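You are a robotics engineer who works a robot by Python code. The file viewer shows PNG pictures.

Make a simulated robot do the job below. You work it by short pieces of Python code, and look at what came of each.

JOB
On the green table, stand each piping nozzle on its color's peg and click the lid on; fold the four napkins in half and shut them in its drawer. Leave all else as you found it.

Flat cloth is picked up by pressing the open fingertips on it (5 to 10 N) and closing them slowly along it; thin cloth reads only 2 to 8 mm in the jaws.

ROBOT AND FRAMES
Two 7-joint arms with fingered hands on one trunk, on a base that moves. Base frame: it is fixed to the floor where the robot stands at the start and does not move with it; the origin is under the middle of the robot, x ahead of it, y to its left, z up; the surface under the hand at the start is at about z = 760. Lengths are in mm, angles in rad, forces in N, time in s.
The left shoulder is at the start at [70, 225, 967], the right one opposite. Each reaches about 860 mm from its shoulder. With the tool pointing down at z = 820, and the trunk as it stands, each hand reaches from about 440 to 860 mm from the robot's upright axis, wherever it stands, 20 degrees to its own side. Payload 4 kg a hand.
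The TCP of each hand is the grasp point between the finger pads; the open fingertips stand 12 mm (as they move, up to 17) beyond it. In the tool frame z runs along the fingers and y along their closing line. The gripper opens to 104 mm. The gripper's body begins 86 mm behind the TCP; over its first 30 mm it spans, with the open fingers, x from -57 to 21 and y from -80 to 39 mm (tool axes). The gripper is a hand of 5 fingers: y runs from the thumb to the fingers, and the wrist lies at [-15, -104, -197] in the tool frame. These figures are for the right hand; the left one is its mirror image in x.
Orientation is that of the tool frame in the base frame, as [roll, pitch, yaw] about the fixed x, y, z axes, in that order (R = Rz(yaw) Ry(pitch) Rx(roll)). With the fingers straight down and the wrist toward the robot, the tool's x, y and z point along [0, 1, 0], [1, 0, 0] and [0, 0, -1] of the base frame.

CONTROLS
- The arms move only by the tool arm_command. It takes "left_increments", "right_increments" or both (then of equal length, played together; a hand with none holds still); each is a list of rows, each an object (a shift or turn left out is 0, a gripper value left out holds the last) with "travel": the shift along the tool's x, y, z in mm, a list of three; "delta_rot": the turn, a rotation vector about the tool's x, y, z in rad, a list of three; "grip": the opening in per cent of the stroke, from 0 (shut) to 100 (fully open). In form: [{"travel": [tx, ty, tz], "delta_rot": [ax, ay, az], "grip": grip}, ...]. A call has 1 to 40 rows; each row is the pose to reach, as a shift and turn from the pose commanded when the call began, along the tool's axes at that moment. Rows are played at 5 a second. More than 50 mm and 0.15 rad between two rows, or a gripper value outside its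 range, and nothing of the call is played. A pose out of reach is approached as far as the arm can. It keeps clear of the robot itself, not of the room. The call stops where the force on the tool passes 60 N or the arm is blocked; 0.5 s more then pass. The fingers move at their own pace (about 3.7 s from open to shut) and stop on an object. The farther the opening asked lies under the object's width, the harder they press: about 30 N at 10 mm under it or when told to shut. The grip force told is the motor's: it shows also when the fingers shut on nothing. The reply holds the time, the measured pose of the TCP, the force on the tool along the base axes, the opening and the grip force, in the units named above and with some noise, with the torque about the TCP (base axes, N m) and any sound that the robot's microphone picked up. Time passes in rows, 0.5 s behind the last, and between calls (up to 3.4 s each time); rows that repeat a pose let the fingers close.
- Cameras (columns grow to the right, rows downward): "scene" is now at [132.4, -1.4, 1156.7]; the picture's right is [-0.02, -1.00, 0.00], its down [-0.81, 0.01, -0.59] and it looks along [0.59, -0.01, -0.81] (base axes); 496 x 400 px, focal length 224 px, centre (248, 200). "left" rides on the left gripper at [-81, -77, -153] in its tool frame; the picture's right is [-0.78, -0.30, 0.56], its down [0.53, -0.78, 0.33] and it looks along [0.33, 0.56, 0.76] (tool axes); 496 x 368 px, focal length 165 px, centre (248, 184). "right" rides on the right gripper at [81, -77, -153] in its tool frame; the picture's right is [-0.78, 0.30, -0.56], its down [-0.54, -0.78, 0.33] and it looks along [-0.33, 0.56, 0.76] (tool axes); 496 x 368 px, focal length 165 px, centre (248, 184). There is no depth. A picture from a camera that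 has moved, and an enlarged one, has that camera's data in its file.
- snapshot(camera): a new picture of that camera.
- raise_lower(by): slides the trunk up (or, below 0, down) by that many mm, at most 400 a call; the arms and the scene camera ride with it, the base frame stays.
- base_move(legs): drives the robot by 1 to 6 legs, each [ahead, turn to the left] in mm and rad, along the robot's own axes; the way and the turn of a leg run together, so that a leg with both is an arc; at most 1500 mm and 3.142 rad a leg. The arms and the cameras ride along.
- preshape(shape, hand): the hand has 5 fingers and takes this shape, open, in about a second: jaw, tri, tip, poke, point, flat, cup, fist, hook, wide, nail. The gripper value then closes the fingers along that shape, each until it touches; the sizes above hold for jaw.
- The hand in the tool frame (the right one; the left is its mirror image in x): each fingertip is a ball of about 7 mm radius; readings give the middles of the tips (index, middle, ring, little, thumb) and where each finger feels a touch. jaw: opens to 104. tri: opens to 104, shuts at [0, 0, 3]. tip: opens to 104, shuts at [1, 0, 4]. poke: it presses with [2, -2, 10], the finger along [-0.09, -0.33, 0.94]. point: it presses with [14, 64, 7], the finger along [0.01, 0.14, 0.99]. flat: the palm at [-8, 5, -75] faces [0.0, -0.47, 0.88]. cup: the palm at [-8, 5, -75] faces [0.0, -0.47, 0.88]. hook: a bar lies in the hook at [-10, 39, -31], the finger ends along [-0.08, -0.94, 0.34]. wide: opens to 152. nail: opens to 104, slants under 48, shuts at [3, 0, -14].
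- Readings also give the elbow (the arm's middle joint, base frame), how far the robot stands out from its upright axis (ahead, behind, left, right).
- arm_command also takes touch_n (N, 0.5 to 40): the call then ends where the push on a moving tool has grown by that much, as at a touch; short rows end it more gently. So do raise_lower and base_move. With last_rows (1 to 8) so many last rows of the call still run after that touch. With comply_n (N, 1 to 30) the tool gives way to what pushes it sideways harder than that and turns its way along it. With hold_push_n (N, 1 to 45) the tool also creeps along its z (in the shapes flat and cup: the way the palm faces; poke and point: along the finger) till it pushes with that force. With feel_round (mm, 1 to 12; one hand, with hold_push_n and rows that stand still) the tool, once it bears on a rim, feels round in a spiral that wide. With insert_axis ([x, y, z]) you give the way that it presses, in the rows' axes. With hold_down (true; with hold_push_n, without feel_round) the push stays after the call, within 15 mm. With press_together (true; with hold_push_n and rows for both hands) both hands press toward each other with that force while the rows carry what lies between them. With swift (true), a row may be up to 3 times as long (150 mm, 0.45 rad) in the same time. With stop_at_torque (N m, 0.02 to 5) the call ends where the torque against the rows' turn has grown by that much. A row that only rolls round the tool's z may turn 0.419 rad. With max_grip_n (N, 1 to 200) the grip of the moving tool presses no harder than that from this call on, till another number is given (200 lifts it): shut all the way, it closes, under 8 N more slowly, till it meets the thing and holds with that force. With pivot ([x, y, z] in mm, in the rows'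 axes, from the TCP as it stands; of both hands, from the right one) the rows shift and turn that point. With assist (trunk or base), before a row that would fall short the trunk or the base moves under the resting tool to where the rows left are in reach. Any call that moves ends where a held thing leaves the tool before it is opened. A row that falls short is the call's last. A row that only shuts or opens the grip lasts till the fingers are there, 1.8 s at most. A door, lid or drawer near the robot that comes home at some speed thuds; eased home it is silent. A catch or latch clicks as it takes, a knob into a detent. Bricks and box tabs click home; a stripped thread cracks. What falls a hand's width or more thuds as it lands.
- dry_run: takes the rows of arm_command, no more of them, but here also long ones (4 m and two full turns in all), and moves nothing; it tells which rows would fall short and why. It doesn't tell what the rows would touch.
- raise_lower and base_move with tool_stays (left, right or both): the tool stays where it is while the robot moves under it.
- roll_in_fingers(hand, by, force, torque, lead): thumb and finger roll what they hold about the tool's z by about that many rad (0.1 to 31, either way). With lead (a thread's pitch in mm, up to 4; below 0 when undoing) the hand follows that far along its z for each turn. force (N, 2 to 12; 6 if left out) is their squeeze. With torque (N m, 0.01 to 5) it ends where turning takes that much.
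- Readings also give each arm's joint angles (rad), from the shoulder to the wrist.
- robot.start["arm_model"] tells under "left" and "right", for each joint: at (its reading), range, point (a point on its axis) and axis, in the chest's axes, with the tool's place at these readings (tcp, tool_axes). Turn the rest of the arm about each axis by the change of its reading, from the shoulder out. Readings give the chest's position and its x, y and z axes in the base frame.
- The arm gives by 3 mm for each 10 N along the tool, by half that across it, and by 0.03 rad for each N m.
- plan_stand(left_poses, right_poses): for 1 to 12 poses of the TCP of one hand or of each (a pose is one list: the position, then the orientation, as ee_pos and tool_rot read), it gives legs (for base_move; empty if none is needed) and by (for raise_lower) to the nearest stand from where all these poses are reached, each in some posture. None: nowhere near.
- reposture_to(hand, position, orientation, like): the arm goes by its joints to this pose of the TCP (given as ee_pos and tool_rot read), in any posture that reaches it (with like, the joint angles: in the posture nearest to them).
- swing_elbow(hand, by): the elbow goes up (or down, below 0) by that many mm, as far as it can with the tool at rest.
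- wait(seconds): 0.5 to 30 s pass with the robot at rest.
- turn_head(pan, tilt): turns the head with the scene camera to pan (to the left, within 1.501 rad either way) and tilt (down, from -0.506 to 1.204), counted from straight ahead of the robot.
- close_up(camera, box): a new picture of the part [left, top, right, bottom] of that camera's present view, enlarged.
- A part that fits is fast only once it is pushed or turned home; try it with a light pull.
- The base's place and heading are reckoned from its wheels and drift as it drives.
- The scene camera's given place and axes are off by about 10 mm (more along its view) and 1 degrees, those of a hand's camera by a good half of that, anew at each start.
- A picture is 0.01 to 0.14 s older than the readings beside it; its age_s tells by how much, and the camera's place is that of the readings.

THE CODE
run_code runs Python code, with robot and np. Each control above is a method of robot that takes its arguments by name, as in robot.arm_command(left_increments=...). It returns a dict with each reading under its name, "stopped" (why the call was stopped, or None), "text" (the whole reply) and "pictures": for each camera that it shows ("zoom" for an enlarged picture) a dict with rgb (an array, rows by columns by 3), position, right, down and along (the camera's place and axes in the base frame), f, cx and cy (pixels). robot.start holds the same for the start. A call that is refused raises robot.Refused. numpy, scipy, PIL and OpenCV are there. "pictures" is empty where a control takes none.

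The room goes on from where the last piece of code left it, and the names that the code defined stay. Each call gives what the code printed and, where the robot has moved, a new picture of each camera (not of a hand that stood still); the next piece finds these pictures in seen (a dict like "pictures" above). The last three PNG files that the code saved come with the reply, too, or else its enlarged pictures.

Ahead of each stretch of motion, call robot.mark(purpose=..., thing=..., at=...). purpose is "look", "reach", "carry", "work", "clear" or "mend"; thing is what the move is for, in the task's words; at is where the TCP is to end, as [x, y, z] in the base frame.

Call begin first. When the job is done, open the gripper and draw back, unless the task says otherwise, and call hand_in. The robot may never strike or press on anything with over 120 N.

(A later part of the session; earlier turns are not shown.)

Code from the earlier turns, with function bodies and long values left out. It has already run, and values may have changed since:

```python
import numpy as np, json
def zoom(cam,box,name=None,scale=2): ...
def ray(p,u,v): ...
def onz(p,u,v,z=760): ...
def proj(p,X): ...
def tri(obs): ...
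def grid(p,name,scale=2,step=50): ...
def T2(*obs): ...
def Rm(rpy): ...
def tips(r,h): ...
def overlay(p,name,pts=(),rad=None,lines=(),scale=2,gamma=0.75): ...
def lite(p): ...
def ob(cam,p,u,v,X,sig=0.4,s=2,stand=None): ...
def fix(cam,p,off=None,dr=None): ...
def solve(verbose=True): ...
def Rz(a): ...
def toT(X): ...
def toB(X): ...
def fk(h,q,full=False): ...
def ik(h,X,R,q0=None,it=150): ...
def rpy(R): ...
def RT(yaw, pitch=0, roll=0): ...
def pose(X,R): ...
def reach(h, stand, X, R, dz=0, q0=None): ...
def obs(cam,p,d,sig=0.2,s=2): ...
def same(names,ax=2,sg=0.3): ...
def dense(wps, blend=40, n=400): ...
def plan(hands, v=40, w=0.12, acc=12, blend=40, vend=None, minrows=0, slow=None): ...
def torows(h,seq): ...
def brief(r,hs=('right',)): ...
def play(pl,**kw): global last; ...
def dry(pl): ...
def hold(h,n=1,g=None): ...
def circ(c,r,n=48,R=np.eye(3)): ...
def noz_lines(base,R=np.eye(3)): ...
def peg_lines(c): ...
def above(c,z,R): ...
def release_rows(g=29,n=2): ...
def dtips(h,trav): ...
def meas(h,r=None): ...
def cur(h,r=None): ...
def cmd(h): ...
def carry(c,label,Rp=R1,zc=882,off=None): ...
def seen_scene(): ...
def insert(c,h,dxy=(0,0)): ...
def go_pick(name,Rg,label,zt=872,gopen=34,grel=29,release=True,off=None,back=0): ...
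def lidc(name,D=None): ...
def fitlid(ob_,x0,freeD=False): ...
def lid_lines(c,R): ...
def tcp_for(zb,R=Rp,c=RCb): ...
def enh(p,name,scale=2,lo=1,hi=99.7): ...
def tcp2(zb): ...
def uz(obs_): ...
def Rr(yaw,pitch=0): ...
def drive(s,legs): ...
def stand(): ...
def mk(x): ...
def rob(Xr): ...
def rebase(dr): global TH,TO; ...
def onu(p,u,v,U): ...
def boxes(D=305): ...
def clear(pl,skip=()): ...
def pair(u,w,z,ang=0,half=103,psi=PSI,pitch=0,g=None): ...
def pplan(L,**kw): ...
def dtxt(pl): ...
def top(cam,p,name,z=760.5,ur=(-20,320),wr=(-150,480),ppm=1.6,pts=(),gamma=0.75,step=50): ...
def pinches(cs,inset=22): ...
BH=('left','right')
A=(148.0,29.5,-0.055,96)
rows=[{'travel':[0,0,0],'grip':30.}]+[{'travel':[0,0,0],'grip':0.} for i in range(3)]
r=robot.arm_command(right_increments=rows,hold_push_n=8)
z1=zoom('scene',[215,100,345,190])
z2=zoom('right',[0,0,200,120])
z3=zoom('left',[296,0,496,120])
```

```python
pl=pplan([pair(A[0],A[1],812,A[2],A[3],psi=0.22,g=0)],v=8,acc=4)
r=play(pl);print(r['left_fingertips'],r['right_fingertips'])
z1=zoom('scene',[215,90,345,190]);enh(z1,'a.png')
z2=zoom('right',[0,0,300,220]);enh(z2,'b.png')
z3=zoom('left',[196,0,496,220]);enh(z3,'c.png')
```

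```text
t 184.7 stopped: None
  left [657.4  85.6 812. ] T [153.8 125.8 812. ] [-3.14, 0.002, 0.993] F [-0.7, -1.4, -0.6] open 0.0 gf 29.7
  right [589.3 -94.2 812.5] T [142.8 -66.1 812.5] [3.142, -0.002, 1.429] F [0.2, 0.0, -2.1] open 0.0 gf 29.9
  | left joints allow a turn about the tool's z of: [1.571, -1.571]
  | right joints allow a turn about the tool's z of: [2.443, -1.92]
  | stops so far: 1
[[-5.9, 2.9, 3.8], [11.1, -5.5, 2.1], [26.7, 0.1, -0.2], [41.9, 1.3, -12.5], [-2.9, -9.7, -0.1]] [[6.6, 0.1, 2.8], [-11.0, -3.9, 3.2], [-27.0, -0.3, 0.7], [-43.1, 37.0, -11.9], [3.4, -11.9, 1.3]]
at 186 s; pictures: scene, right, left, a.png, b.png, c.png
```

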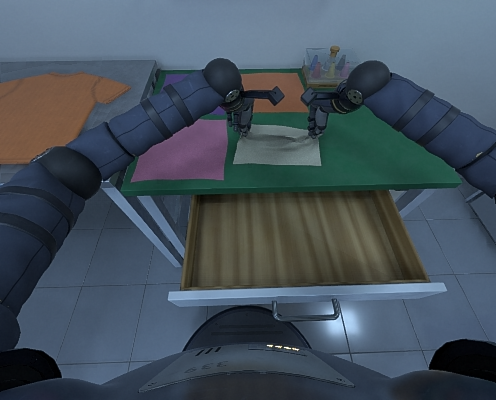

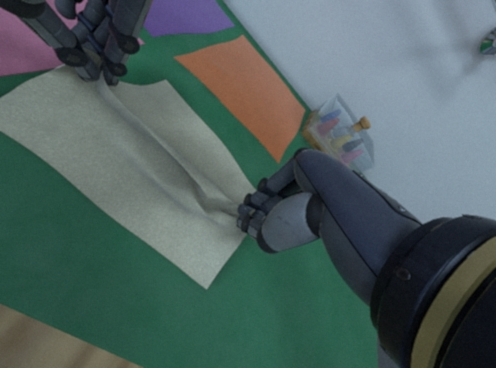

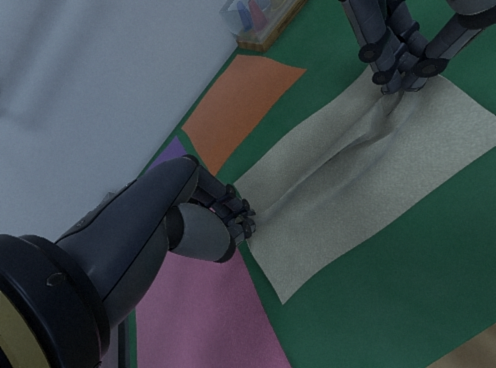

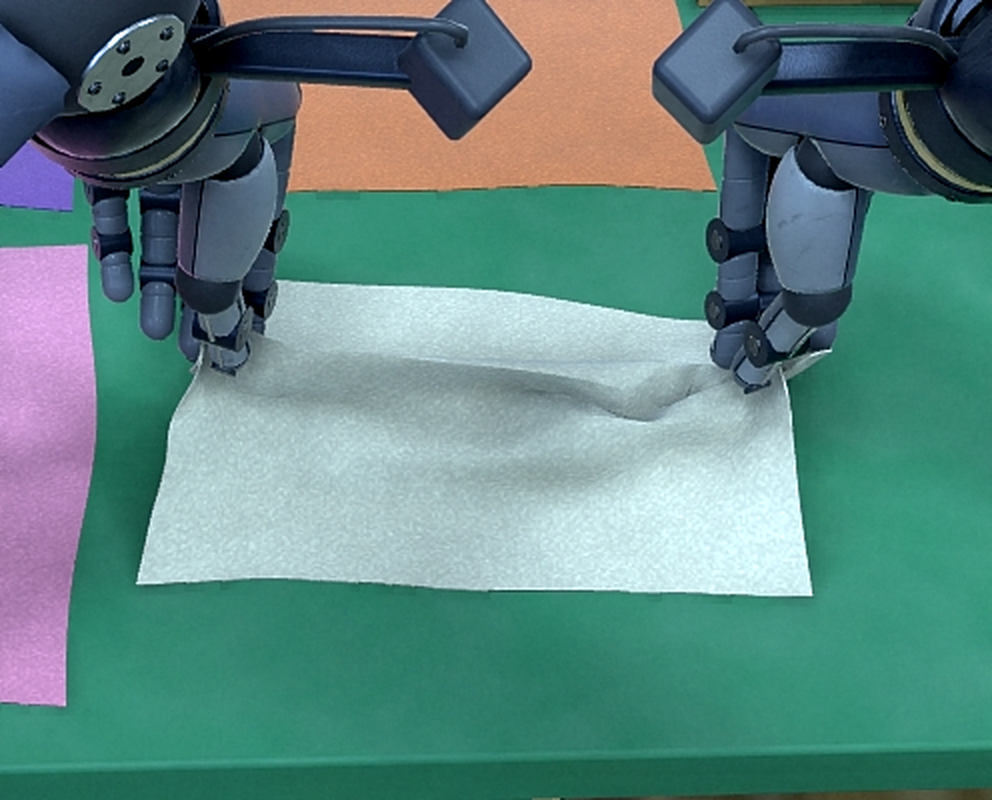

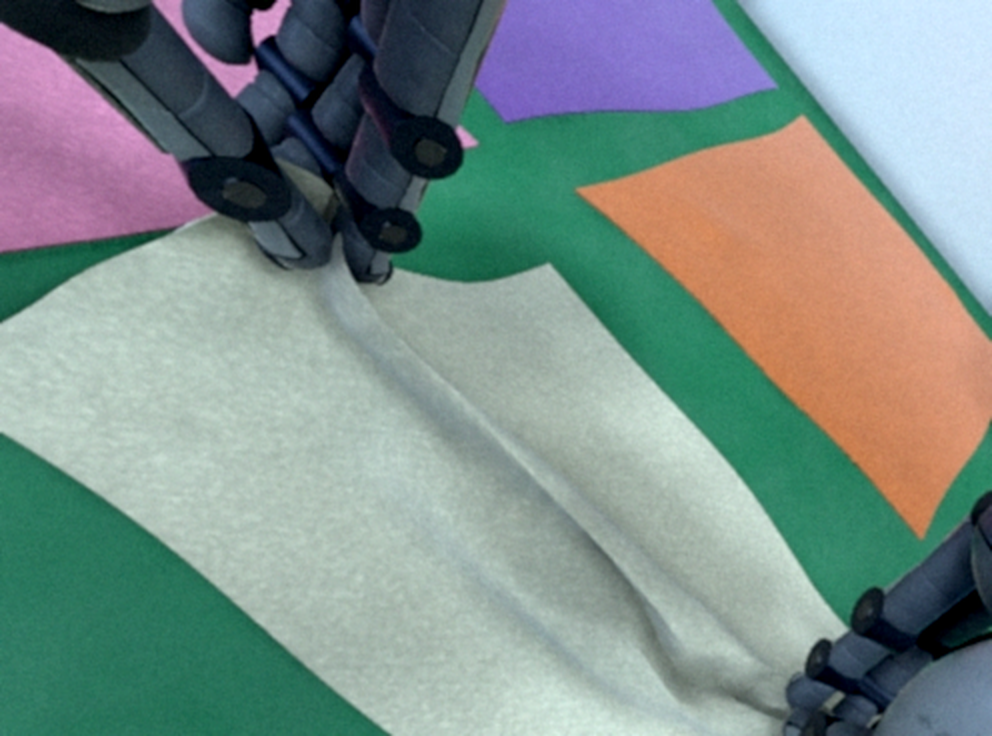

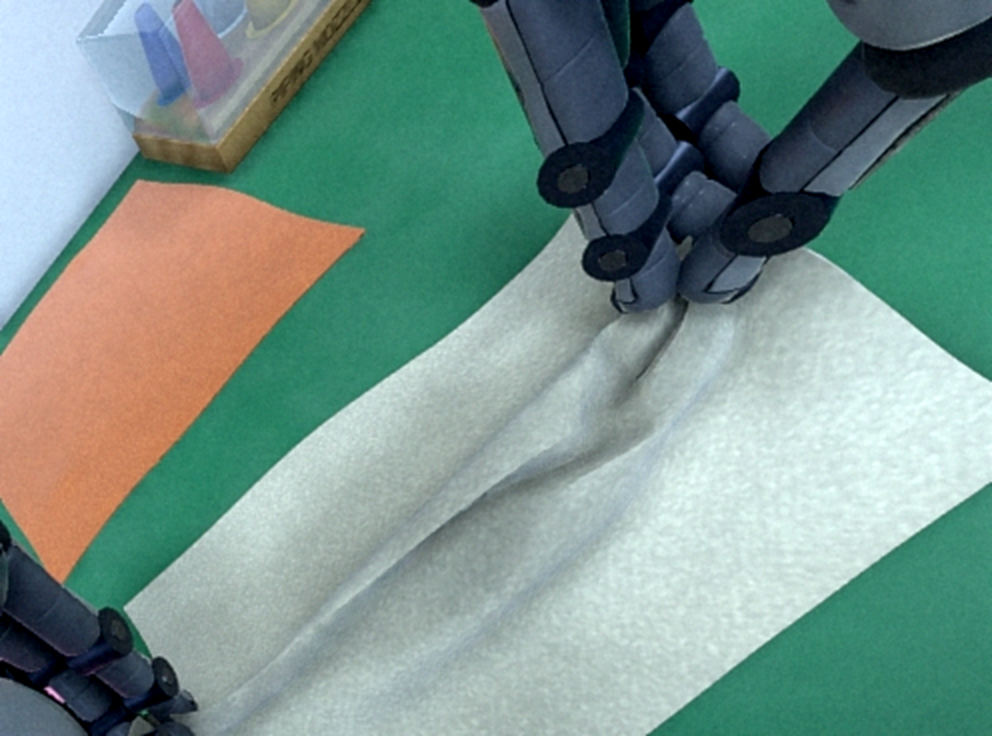

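```python
pl=pplan([pair(A[0],A[1],900,A[2],A[3],psi=0.22,g=0)],v=14,acc=4)
r=play(pl);print(r['left_fingertips'],r['right_fingertips'])
z1=zoom('scene',[215,70,345,170]);enh(z1,'a.png')
z2=zoom('right',[0,0,330,300]);enh(z2,'b.png')
z3=zoom('left',[166,0,496,300]);enh(z3,'c.png')
```

```text
t 189.8 stopped: None
  left [657.2  85.  900.4] T [153.8 125.2 900.4] [-3.14, 0.002, 0.991] F [-0.6, -1.2, -0.1] open 0.0 gf 30.2
  right [589.4 -94.4 900.1] T [143.  -66.3 900.1] [3.142, -0.002, 1.428] F [-0.1, 0.7, -1.0] open 0.0 gf 30.1
  | left joints allow a turn about the tool's z of: [1.571, -1.571]
  | right joints allow a turn about the tool's z of: [2.443, -1.92]
  | stops so far: 1
[[-5.9, 2.9, 3.8], [11.1, -5.5, 2.1], [26.7, 0.1, -0.2], [41.9, 1.3, -12.5], [-2.9, -9.7, -0.1]] [[6.6, 0.1, 2.8], [-11.0, -3.9, 3.2], [-27.0, -0.3, 0.7], [-43.1, 37.0, -11.9], [2.0, -12.1, 0.9]]
at 192 s; pictures: scene, right, left, a.png, b.png, c.png
```

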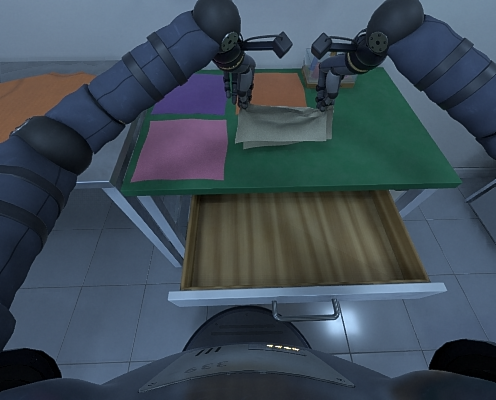

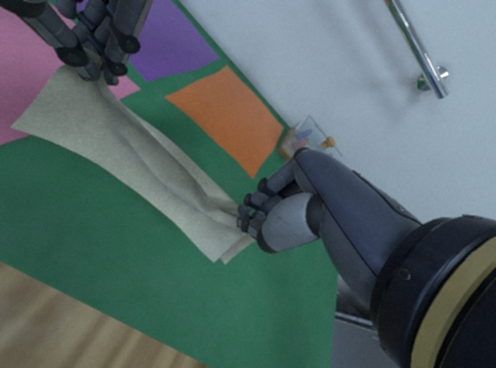

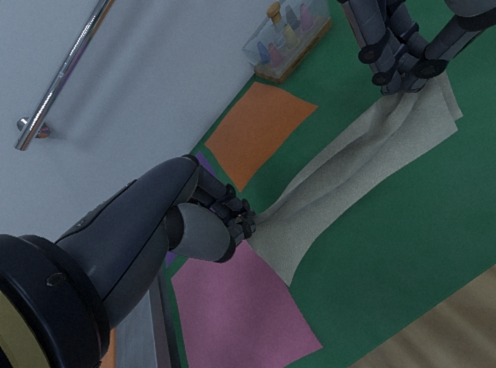

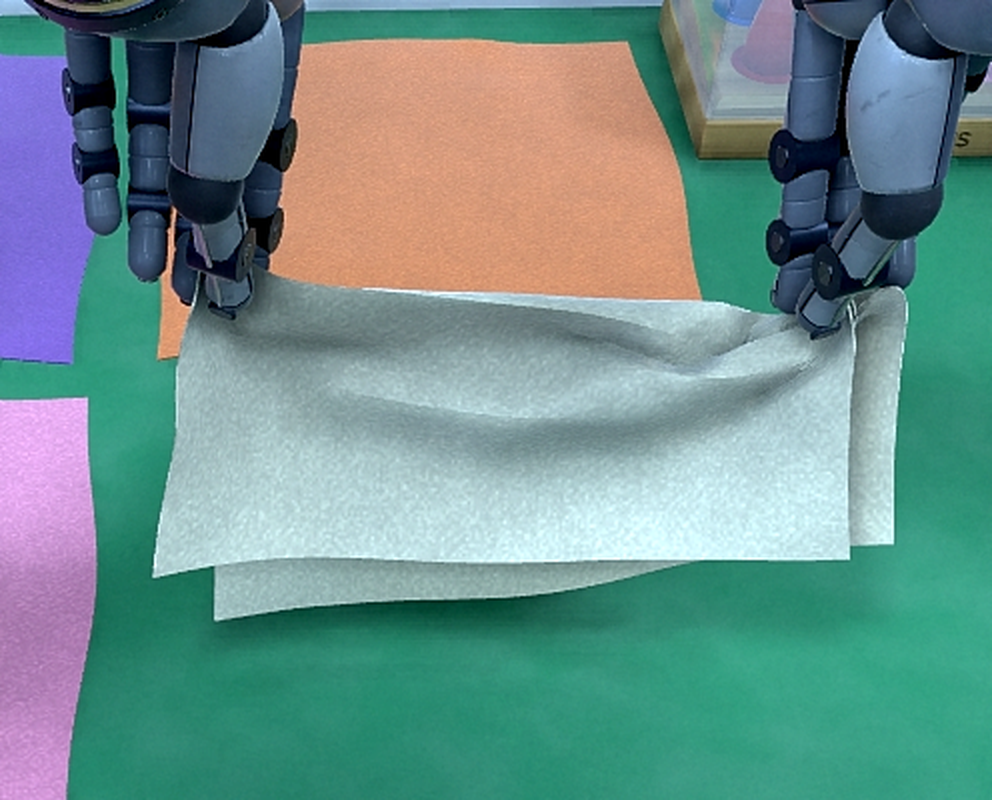

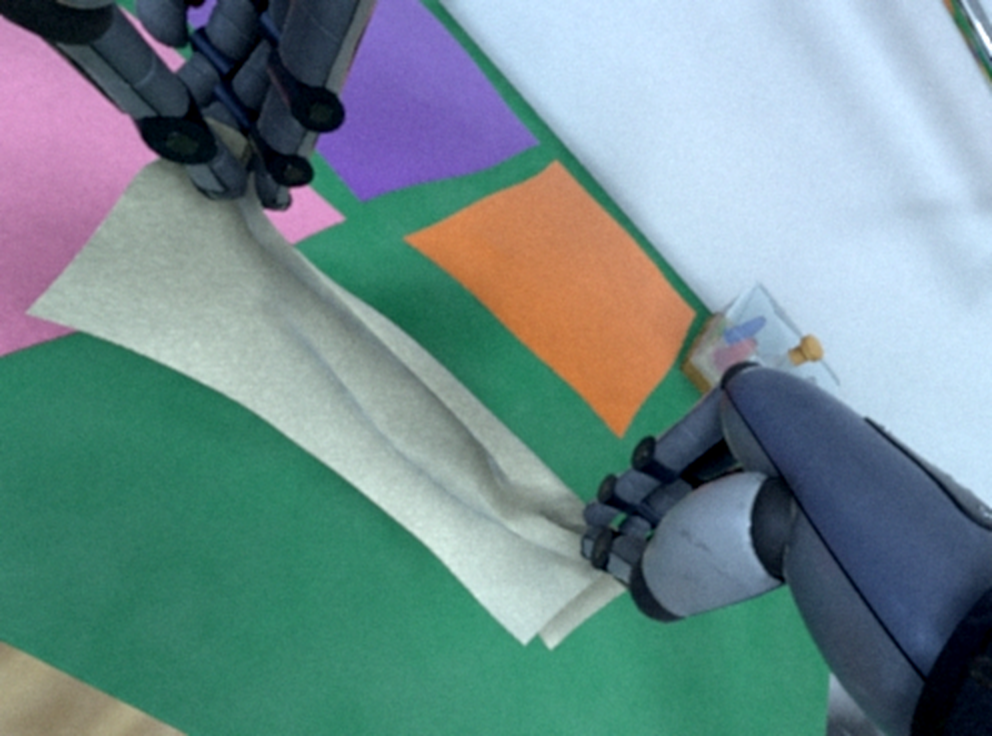

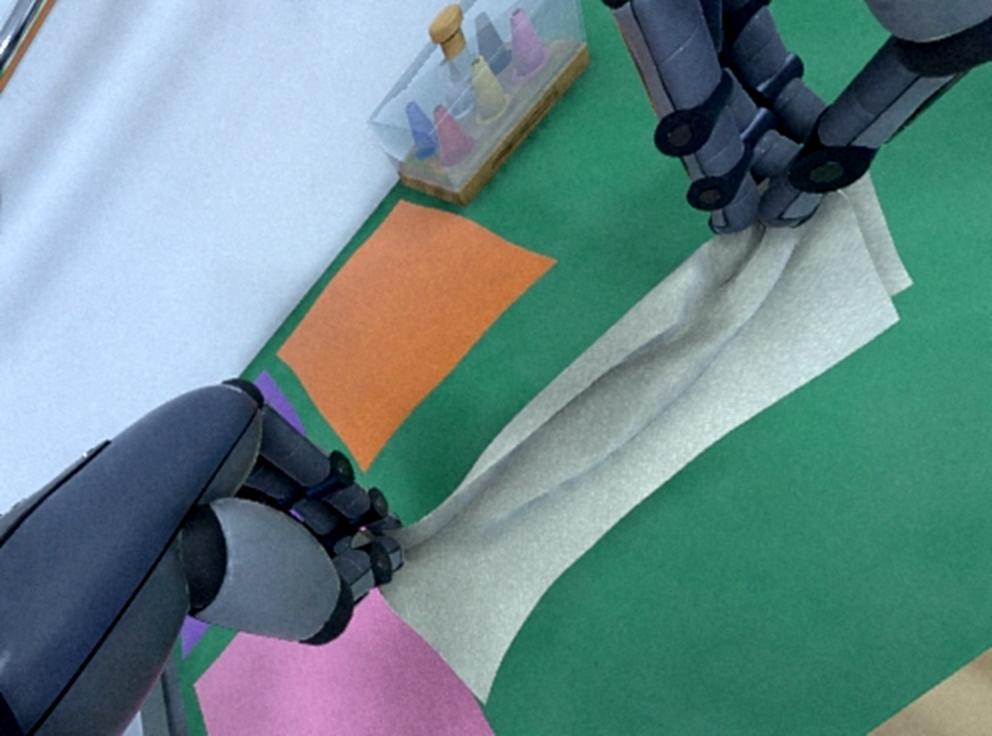

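```python
qs_,qr_,ql_=fix('scene',z1),fix('right',z2),fix('left',z3)
for n,o in {'near L':[(qs_,152,577),(qr_,26,313),(ql_,487,704)],'near R':[(qs_,849,559),(qr_,526,645),(ql_,901,321)],'far R':[(qs_,893,544),(qr_,551,651),(ql_,913,284)]}.items():
    X,e=T2(*o);print(n,toT(X),e)
for U in (140,150,160): print('far L',onu(qs_,215/2,621/2,U))
```

```text
near L [ 87.5 153.  829.8] [0.8, 0.6, 1.2]
near R [ 94.5 -89.4 824.3] [0.3, 0.5, 0.7]
far R [ 100.4 -105.   824.9] [1.3, 1.5, 1.4]
far L [140.  132.4 757.8]
far L [150.  132.4 748.1]
far L [160.  132.4 738.3]
at 192 s; pictures: none, as the robot has not moved
```

```python
HF=96
def pr(u,w,z,ang=0,pitch=0,g=0,half=None): return pair(u,w,z,ang,HF if half is None else half,psi=0.22,pitch=np.radians(pitch),g=g)
L=[pr(-20,-60,895,-0.02),pr(-150,-105,800),pr(-148,-105,735,pitch=-4),pr(-96,-105,666,pitch=-12)]
pl=pplan(L,v=28,acc=6,blend=[70,35,25],slow={2:16,3:12})
clear(pl);t=dtxt(pl);print(len(pl['left']),t)
if 'every row' in t:
    robot.mark(purpose='carry',thing='cream napkin',at=list(L[-1]['right'][0]))
    r=play(pl);print(r['chest position'],r['left_elbow'],r['right_elbow'])
    z1=zoom('scene',[230,180,440,320]);enh(z1,'a.png')
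    z2=zoom('right',[0,0,400,368]);enh(z2,'b.png')
    z3=zoom('left',[96,0,496,368]);enh(z3,'c.png')
```

```text
left {'table': (27, 27, (20.0, 31.0, -78.0))}
right {'wallR': (25, 23, (-43.0, 20.0, -15.0)), 'table': (27, 27, (-20.0, 31.0, -78.0))}
28 every row is in reach
t 197.5 stopped: None
  left [379.4  31.6 666.6] T [-95.2  -9.2 666.6] [-2.935, 0.043, 1.049] F [-2.0, -0.6, 0.7] open 0.0 gf 29.9
  right [ 321.6 -150.8  665.8] T [ -95.5 -200.5  665.8] [-2.935, -0.048, 1.484] F [-1.1, -0.3, 1.5] open 0.0 gf 30.1
  | left joints allow a turn about the tool's z of: [2.618, -0.873]
  | right joints allow a turn about the tool's z of: [2.269, -3.491]
  | stops so far: 1
[49.8, 288.6, 1068.4] [444.0, 376.0, 888.0] [-3.0, -270.0, 1016.0]
at 198 s; pictures: scene, right, left, a.png, b.png, c.png
```

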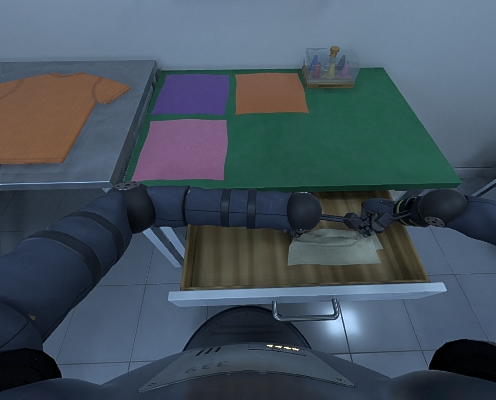

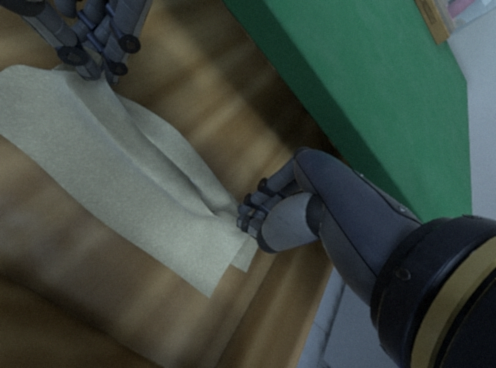

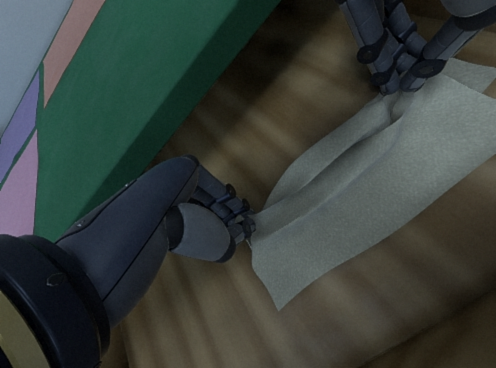

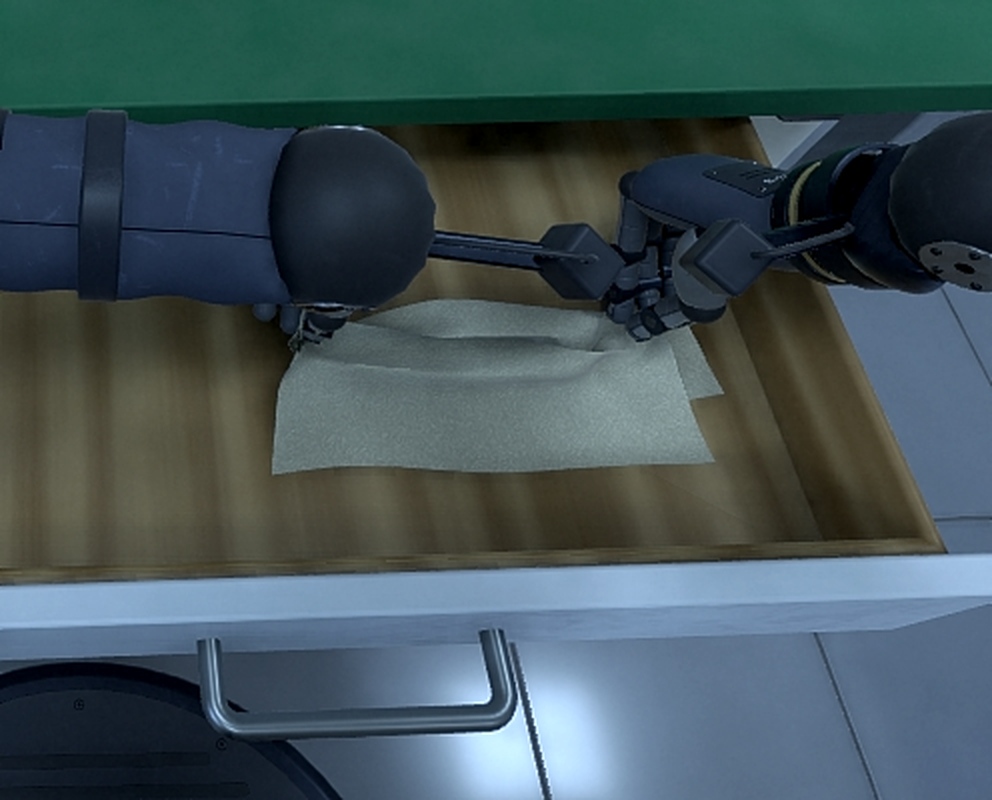

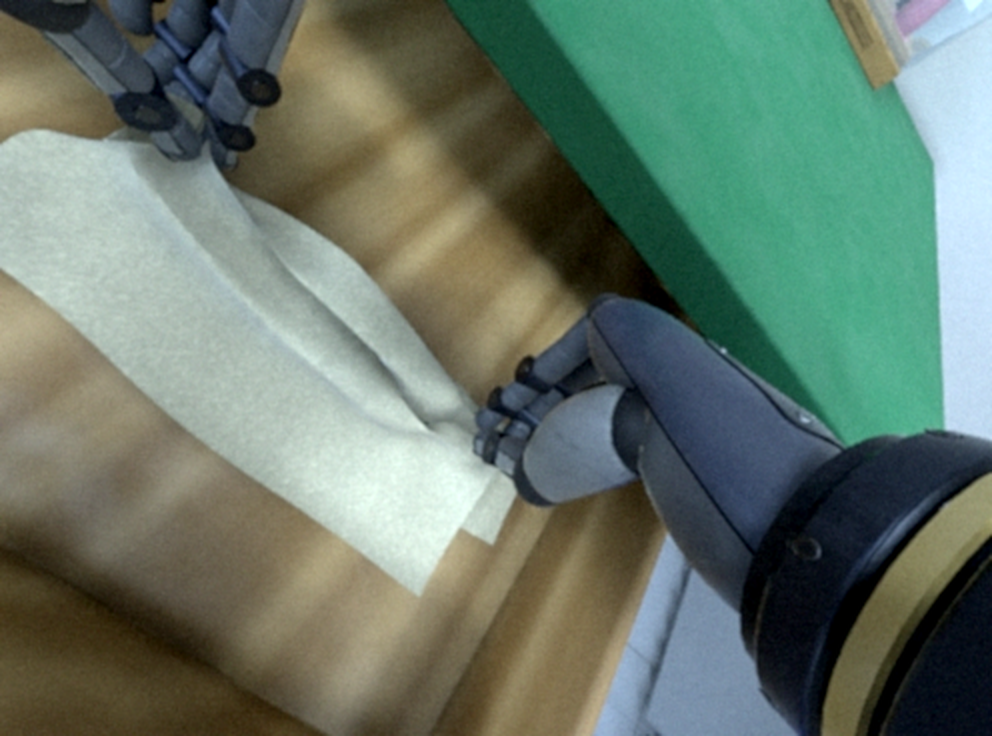

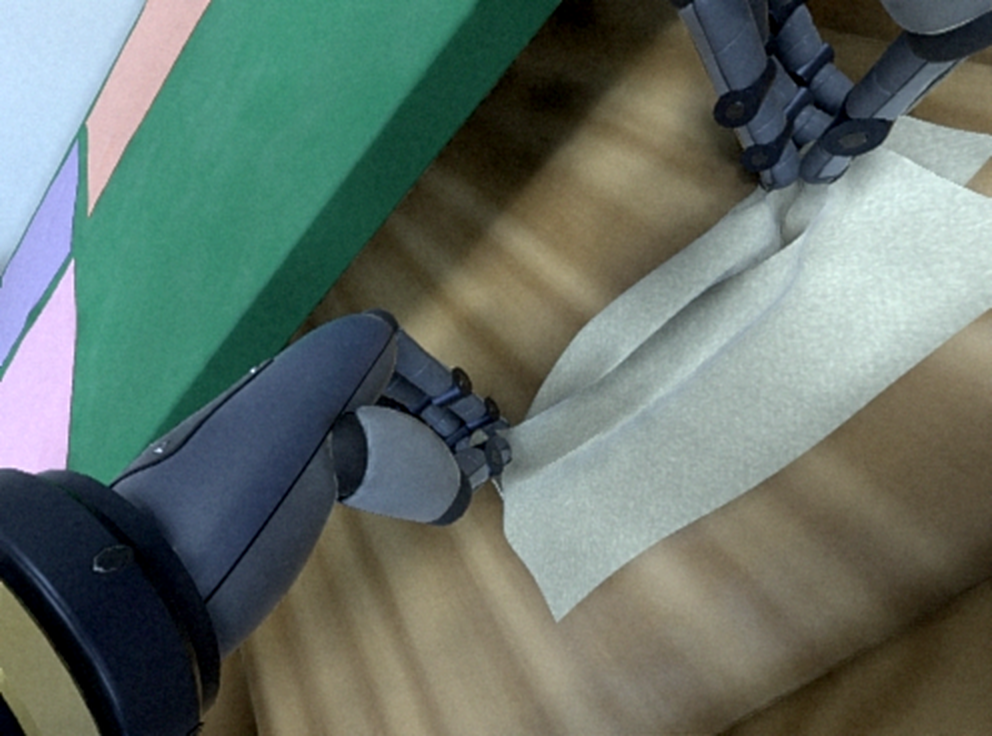

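```python
kw=dict(z=646,ur=(-250,0),wr=(-290,90),ppm=2.6,step=25)
_=top('scene',z1,'a.png',**kw);_=top('right',z2,'b.png',**kw);_=top('left',z3,'c.png',**kw)
qs_,qr_,ql_=fix('scene',z1),fix('right',z2),fix('left',z3)
for n,o in {'upper L':[(qs_,272,474),(ql_,557,623)],'upper R':[(qs_,715,462),(qr_,420,598)],'lower R':[(qs_,725,393),(qr_,494,545)]}.items():
    X,e=T2(*o);print(n,toT(X),e)
```

```text
upper L [-182.4   23.7  648.9] [0.5, 0.5]
upper R [-184.5 -227.1  650.1] [0.6, 0.6]
lower R [-143.5 -248.9  647.1] [0.3, 0.3]
at 198 s; pictures: a.png, b.png, c.png
```

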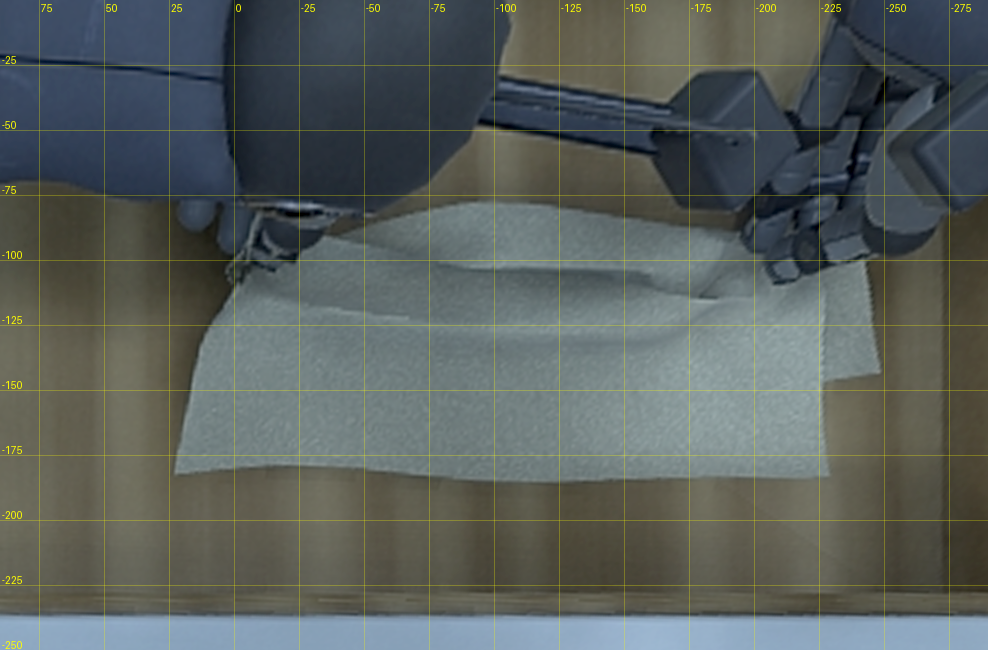

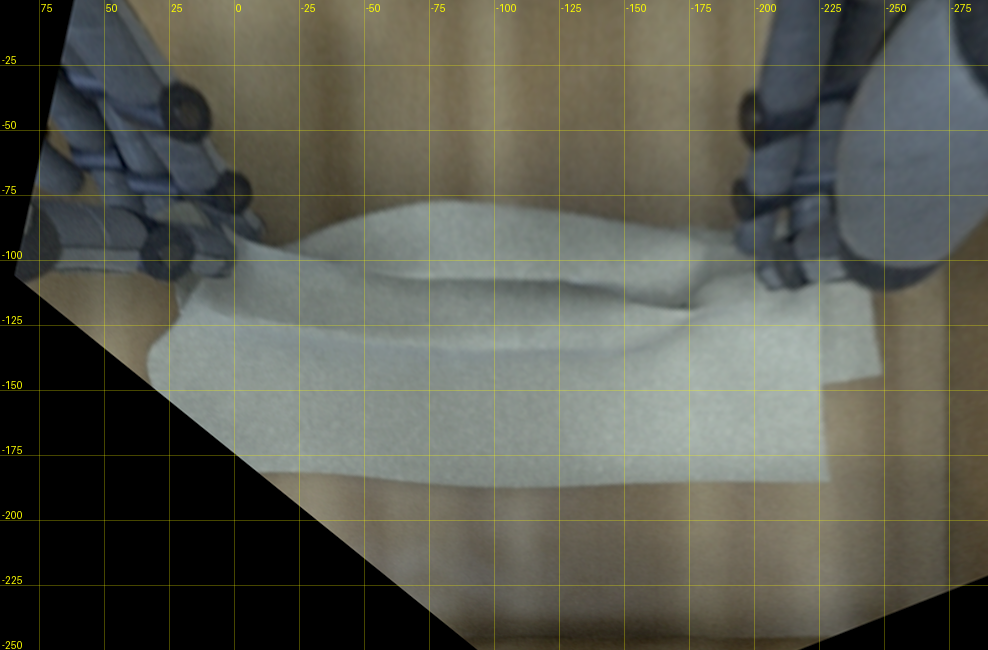

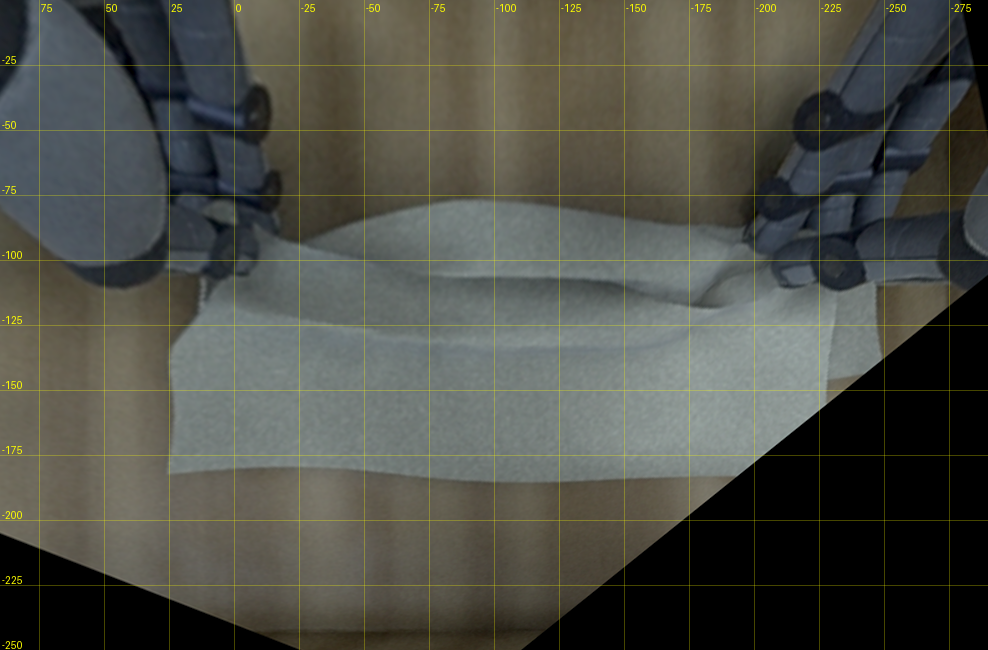

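```python
L=[pr(-62,-105,672,pitch=2)]
pl=pplan(L,v=6,acc=3)
clear(pl);t=dtxt(pl);print(len(pl['left']),t)
def look_drawer(box=[230,170,440,310],wr=(-290,90),z=647):
    global z1,z2,z3
    z1=zoom('scene',box);z2=zoom('right',[0,0,400,368]);z3=zoom('left',[96,0,496,368])
    kw=dict(z=z,ur=(-250,0),wr=wr,ppm=2.6,step=25)
    _=top('scene',z1,'a.png',**kw);enh(z2,'b.png');enh(z3,'c.png')
if 'every row' in t:
    robot.mark(purpose='work',thing='cream napkin',at=list(L[-1]['right'][0]))
    r=play(pl);look_drawer()
```

```text
left {'table': (11, 6, (20.0, 31.0, -78.0))}
right {'wallR': (25, 0, (-43.0, 20.0, -15.0)), 'table': (11, 6, (-20.0, 31.0, -78.0))}
7 every row is in reach
t 199.2 stopped: None
  left [411.3  21.9 672.1] T [-61.8  -8.9 672.1] [3.108, -0.007, 1.044] F [-0.6, -0.4, -1.2] open 0.0 gf 30.2
  right [ 353.5 -161.1  672.5] T [ -62.  -200.8  672.5] [3.108, 0.011, 1.487] F [-1.0, 0.3, 0.5] open 0.0 gf 29.7
  | left joints allow a turn about the tool's z of: [1.222, -0.873]
  | right joints allow a turn about the tool's z of: [2.269, -0.175]
  | stops so far: 1
at 199 s; pictures: scene, right, left, a.png, b.png, c.png
```

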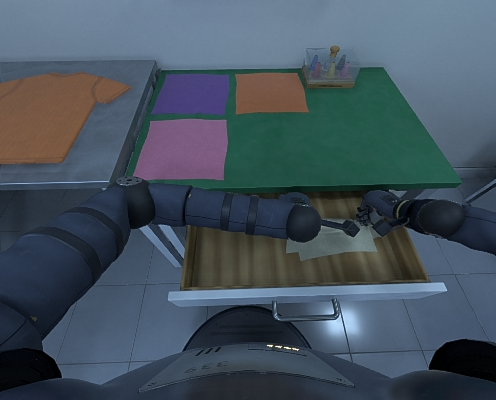

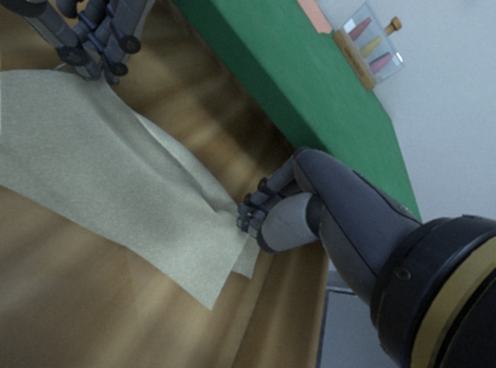

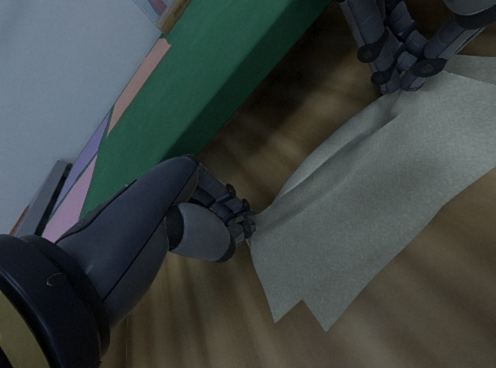

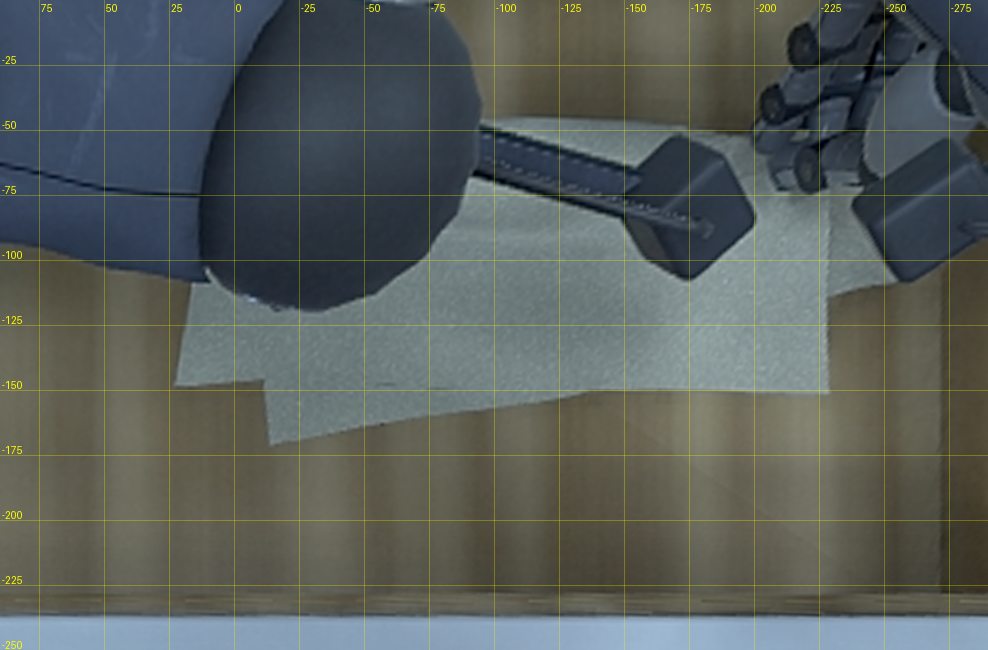

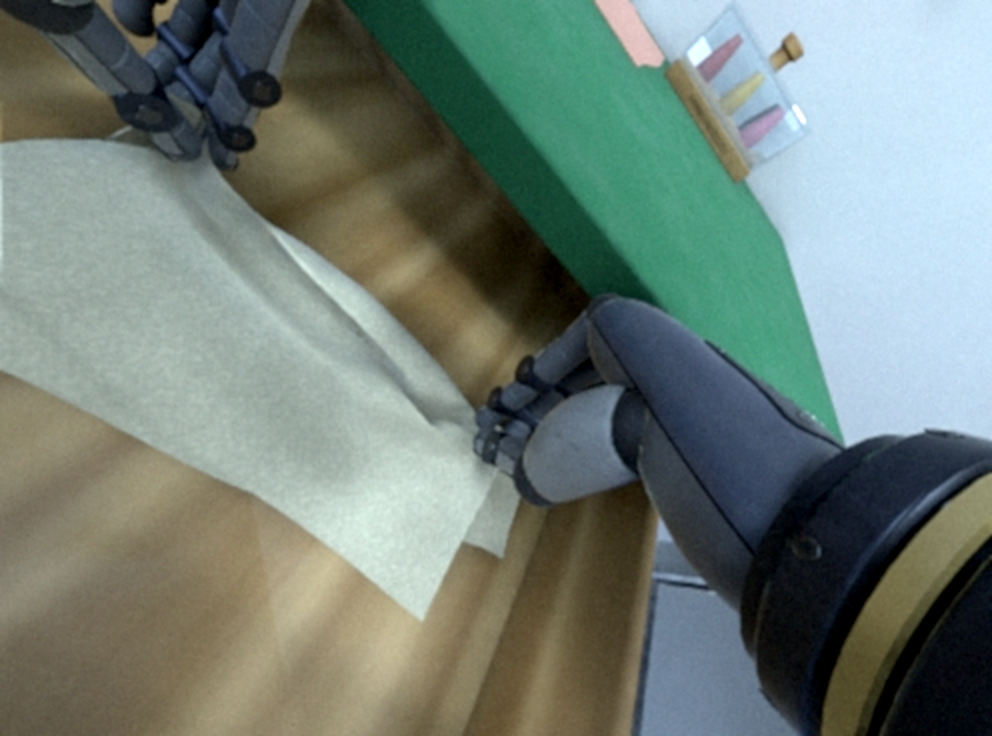

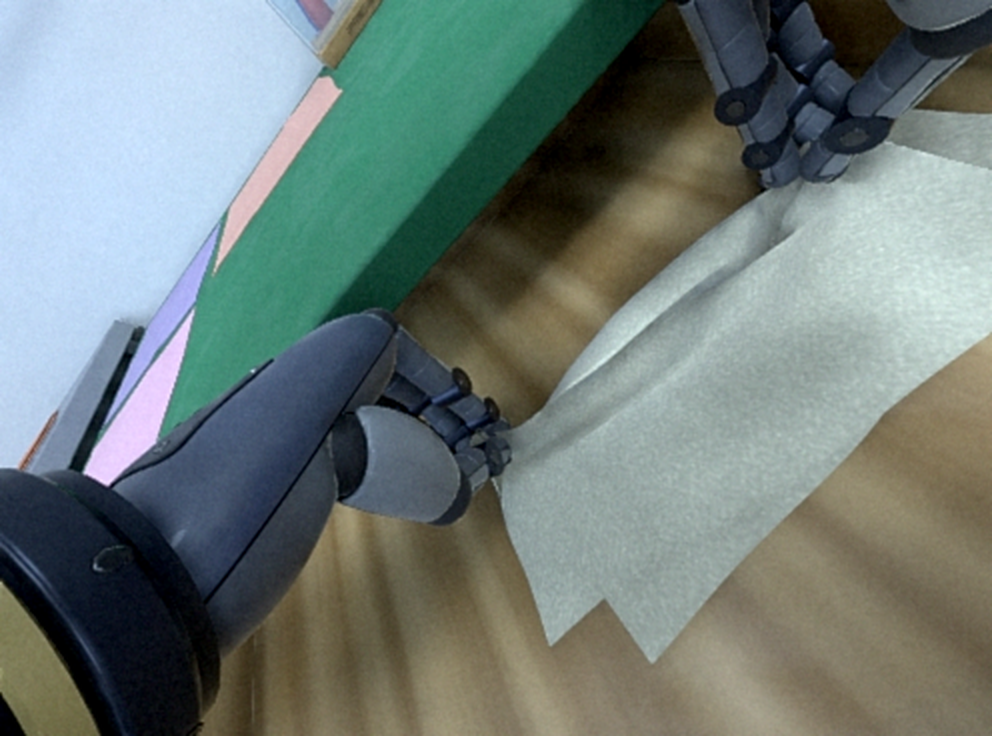

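```python
robot.mark(purpose='clear',thing='cream napkin',at=list(toB([-110,-201,740])))
L=[pr(-66,-105,668,pitch=2,g=36)]
r=play(pplan(L,v=2,acc=2,minrows=7))
L=[pr(-74,-105,705,pitch=2,g=36),pr(-125,-105,735,pitch=1.5,g=60)]
pl=pplan(L,v=18,acc=6,blend=20);clear(pl);t=dtxt(pl);print(t)
if 'every row' in t:
    r=play(pl);look_drawer()
    kw=dict(z=647,ur=(-250,0),wr=(-290,90),ppm=2.6,step=25)
    _=top('right',z2,'a.png',**kw)
```

```text
t 201.8 stopped: None
  left [407.4  22.6 668.3] T [-65.7  -9.4 668.3] [3.108, -0.007, 1.044] F [-0.6, -0.5, -0.4] open 36.9 gf 0.0
  right [ 349.9 -160.9  667.9] T [ -65.5 -201.7  667.9] [3.108, 0.011, 1.487] F [1.9, -0.6, 1.0] open 38.7 gf 0.0
  | left joints allow a turn about the tool's z of: [1.222, -0.698]
  | right joints allow a turn about the tool's z of: [2.269, -0.175]
  | stops so far: 1
left {'table': (13, 1, (45.0, 35.0, -40.0))}
right {'wallR': (25, 2, (-43.0, 20.0, -15.0)), 'table': (13, 1, (-45.0, 35.0, -40.0))}
every row is in reach
t 203.7 stopped: None
  left [351.2  41.7 735.4] T [-125.1   -8.   735.4] [3.114, -0.004, 1.044] F [0.9, -0.7, -0.8] open 61.2 gf 0.1
  right [ 293.4 -142.8  734.9] T [-124.8 -201.4  734.9] [3.114, 0.01, 1.485] F [1.4, 0.2, 0.3] open 60.3 gf 0.1
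  | left joints allow a turn about the tool's z of: [3.316, -0.873]
  | right joints allow a turn about the tool's z of: [2.094, -0.175]
  | stops so far: 1
at 204 s; pictures: scene, right, left, b.png, c.png, a.png
```

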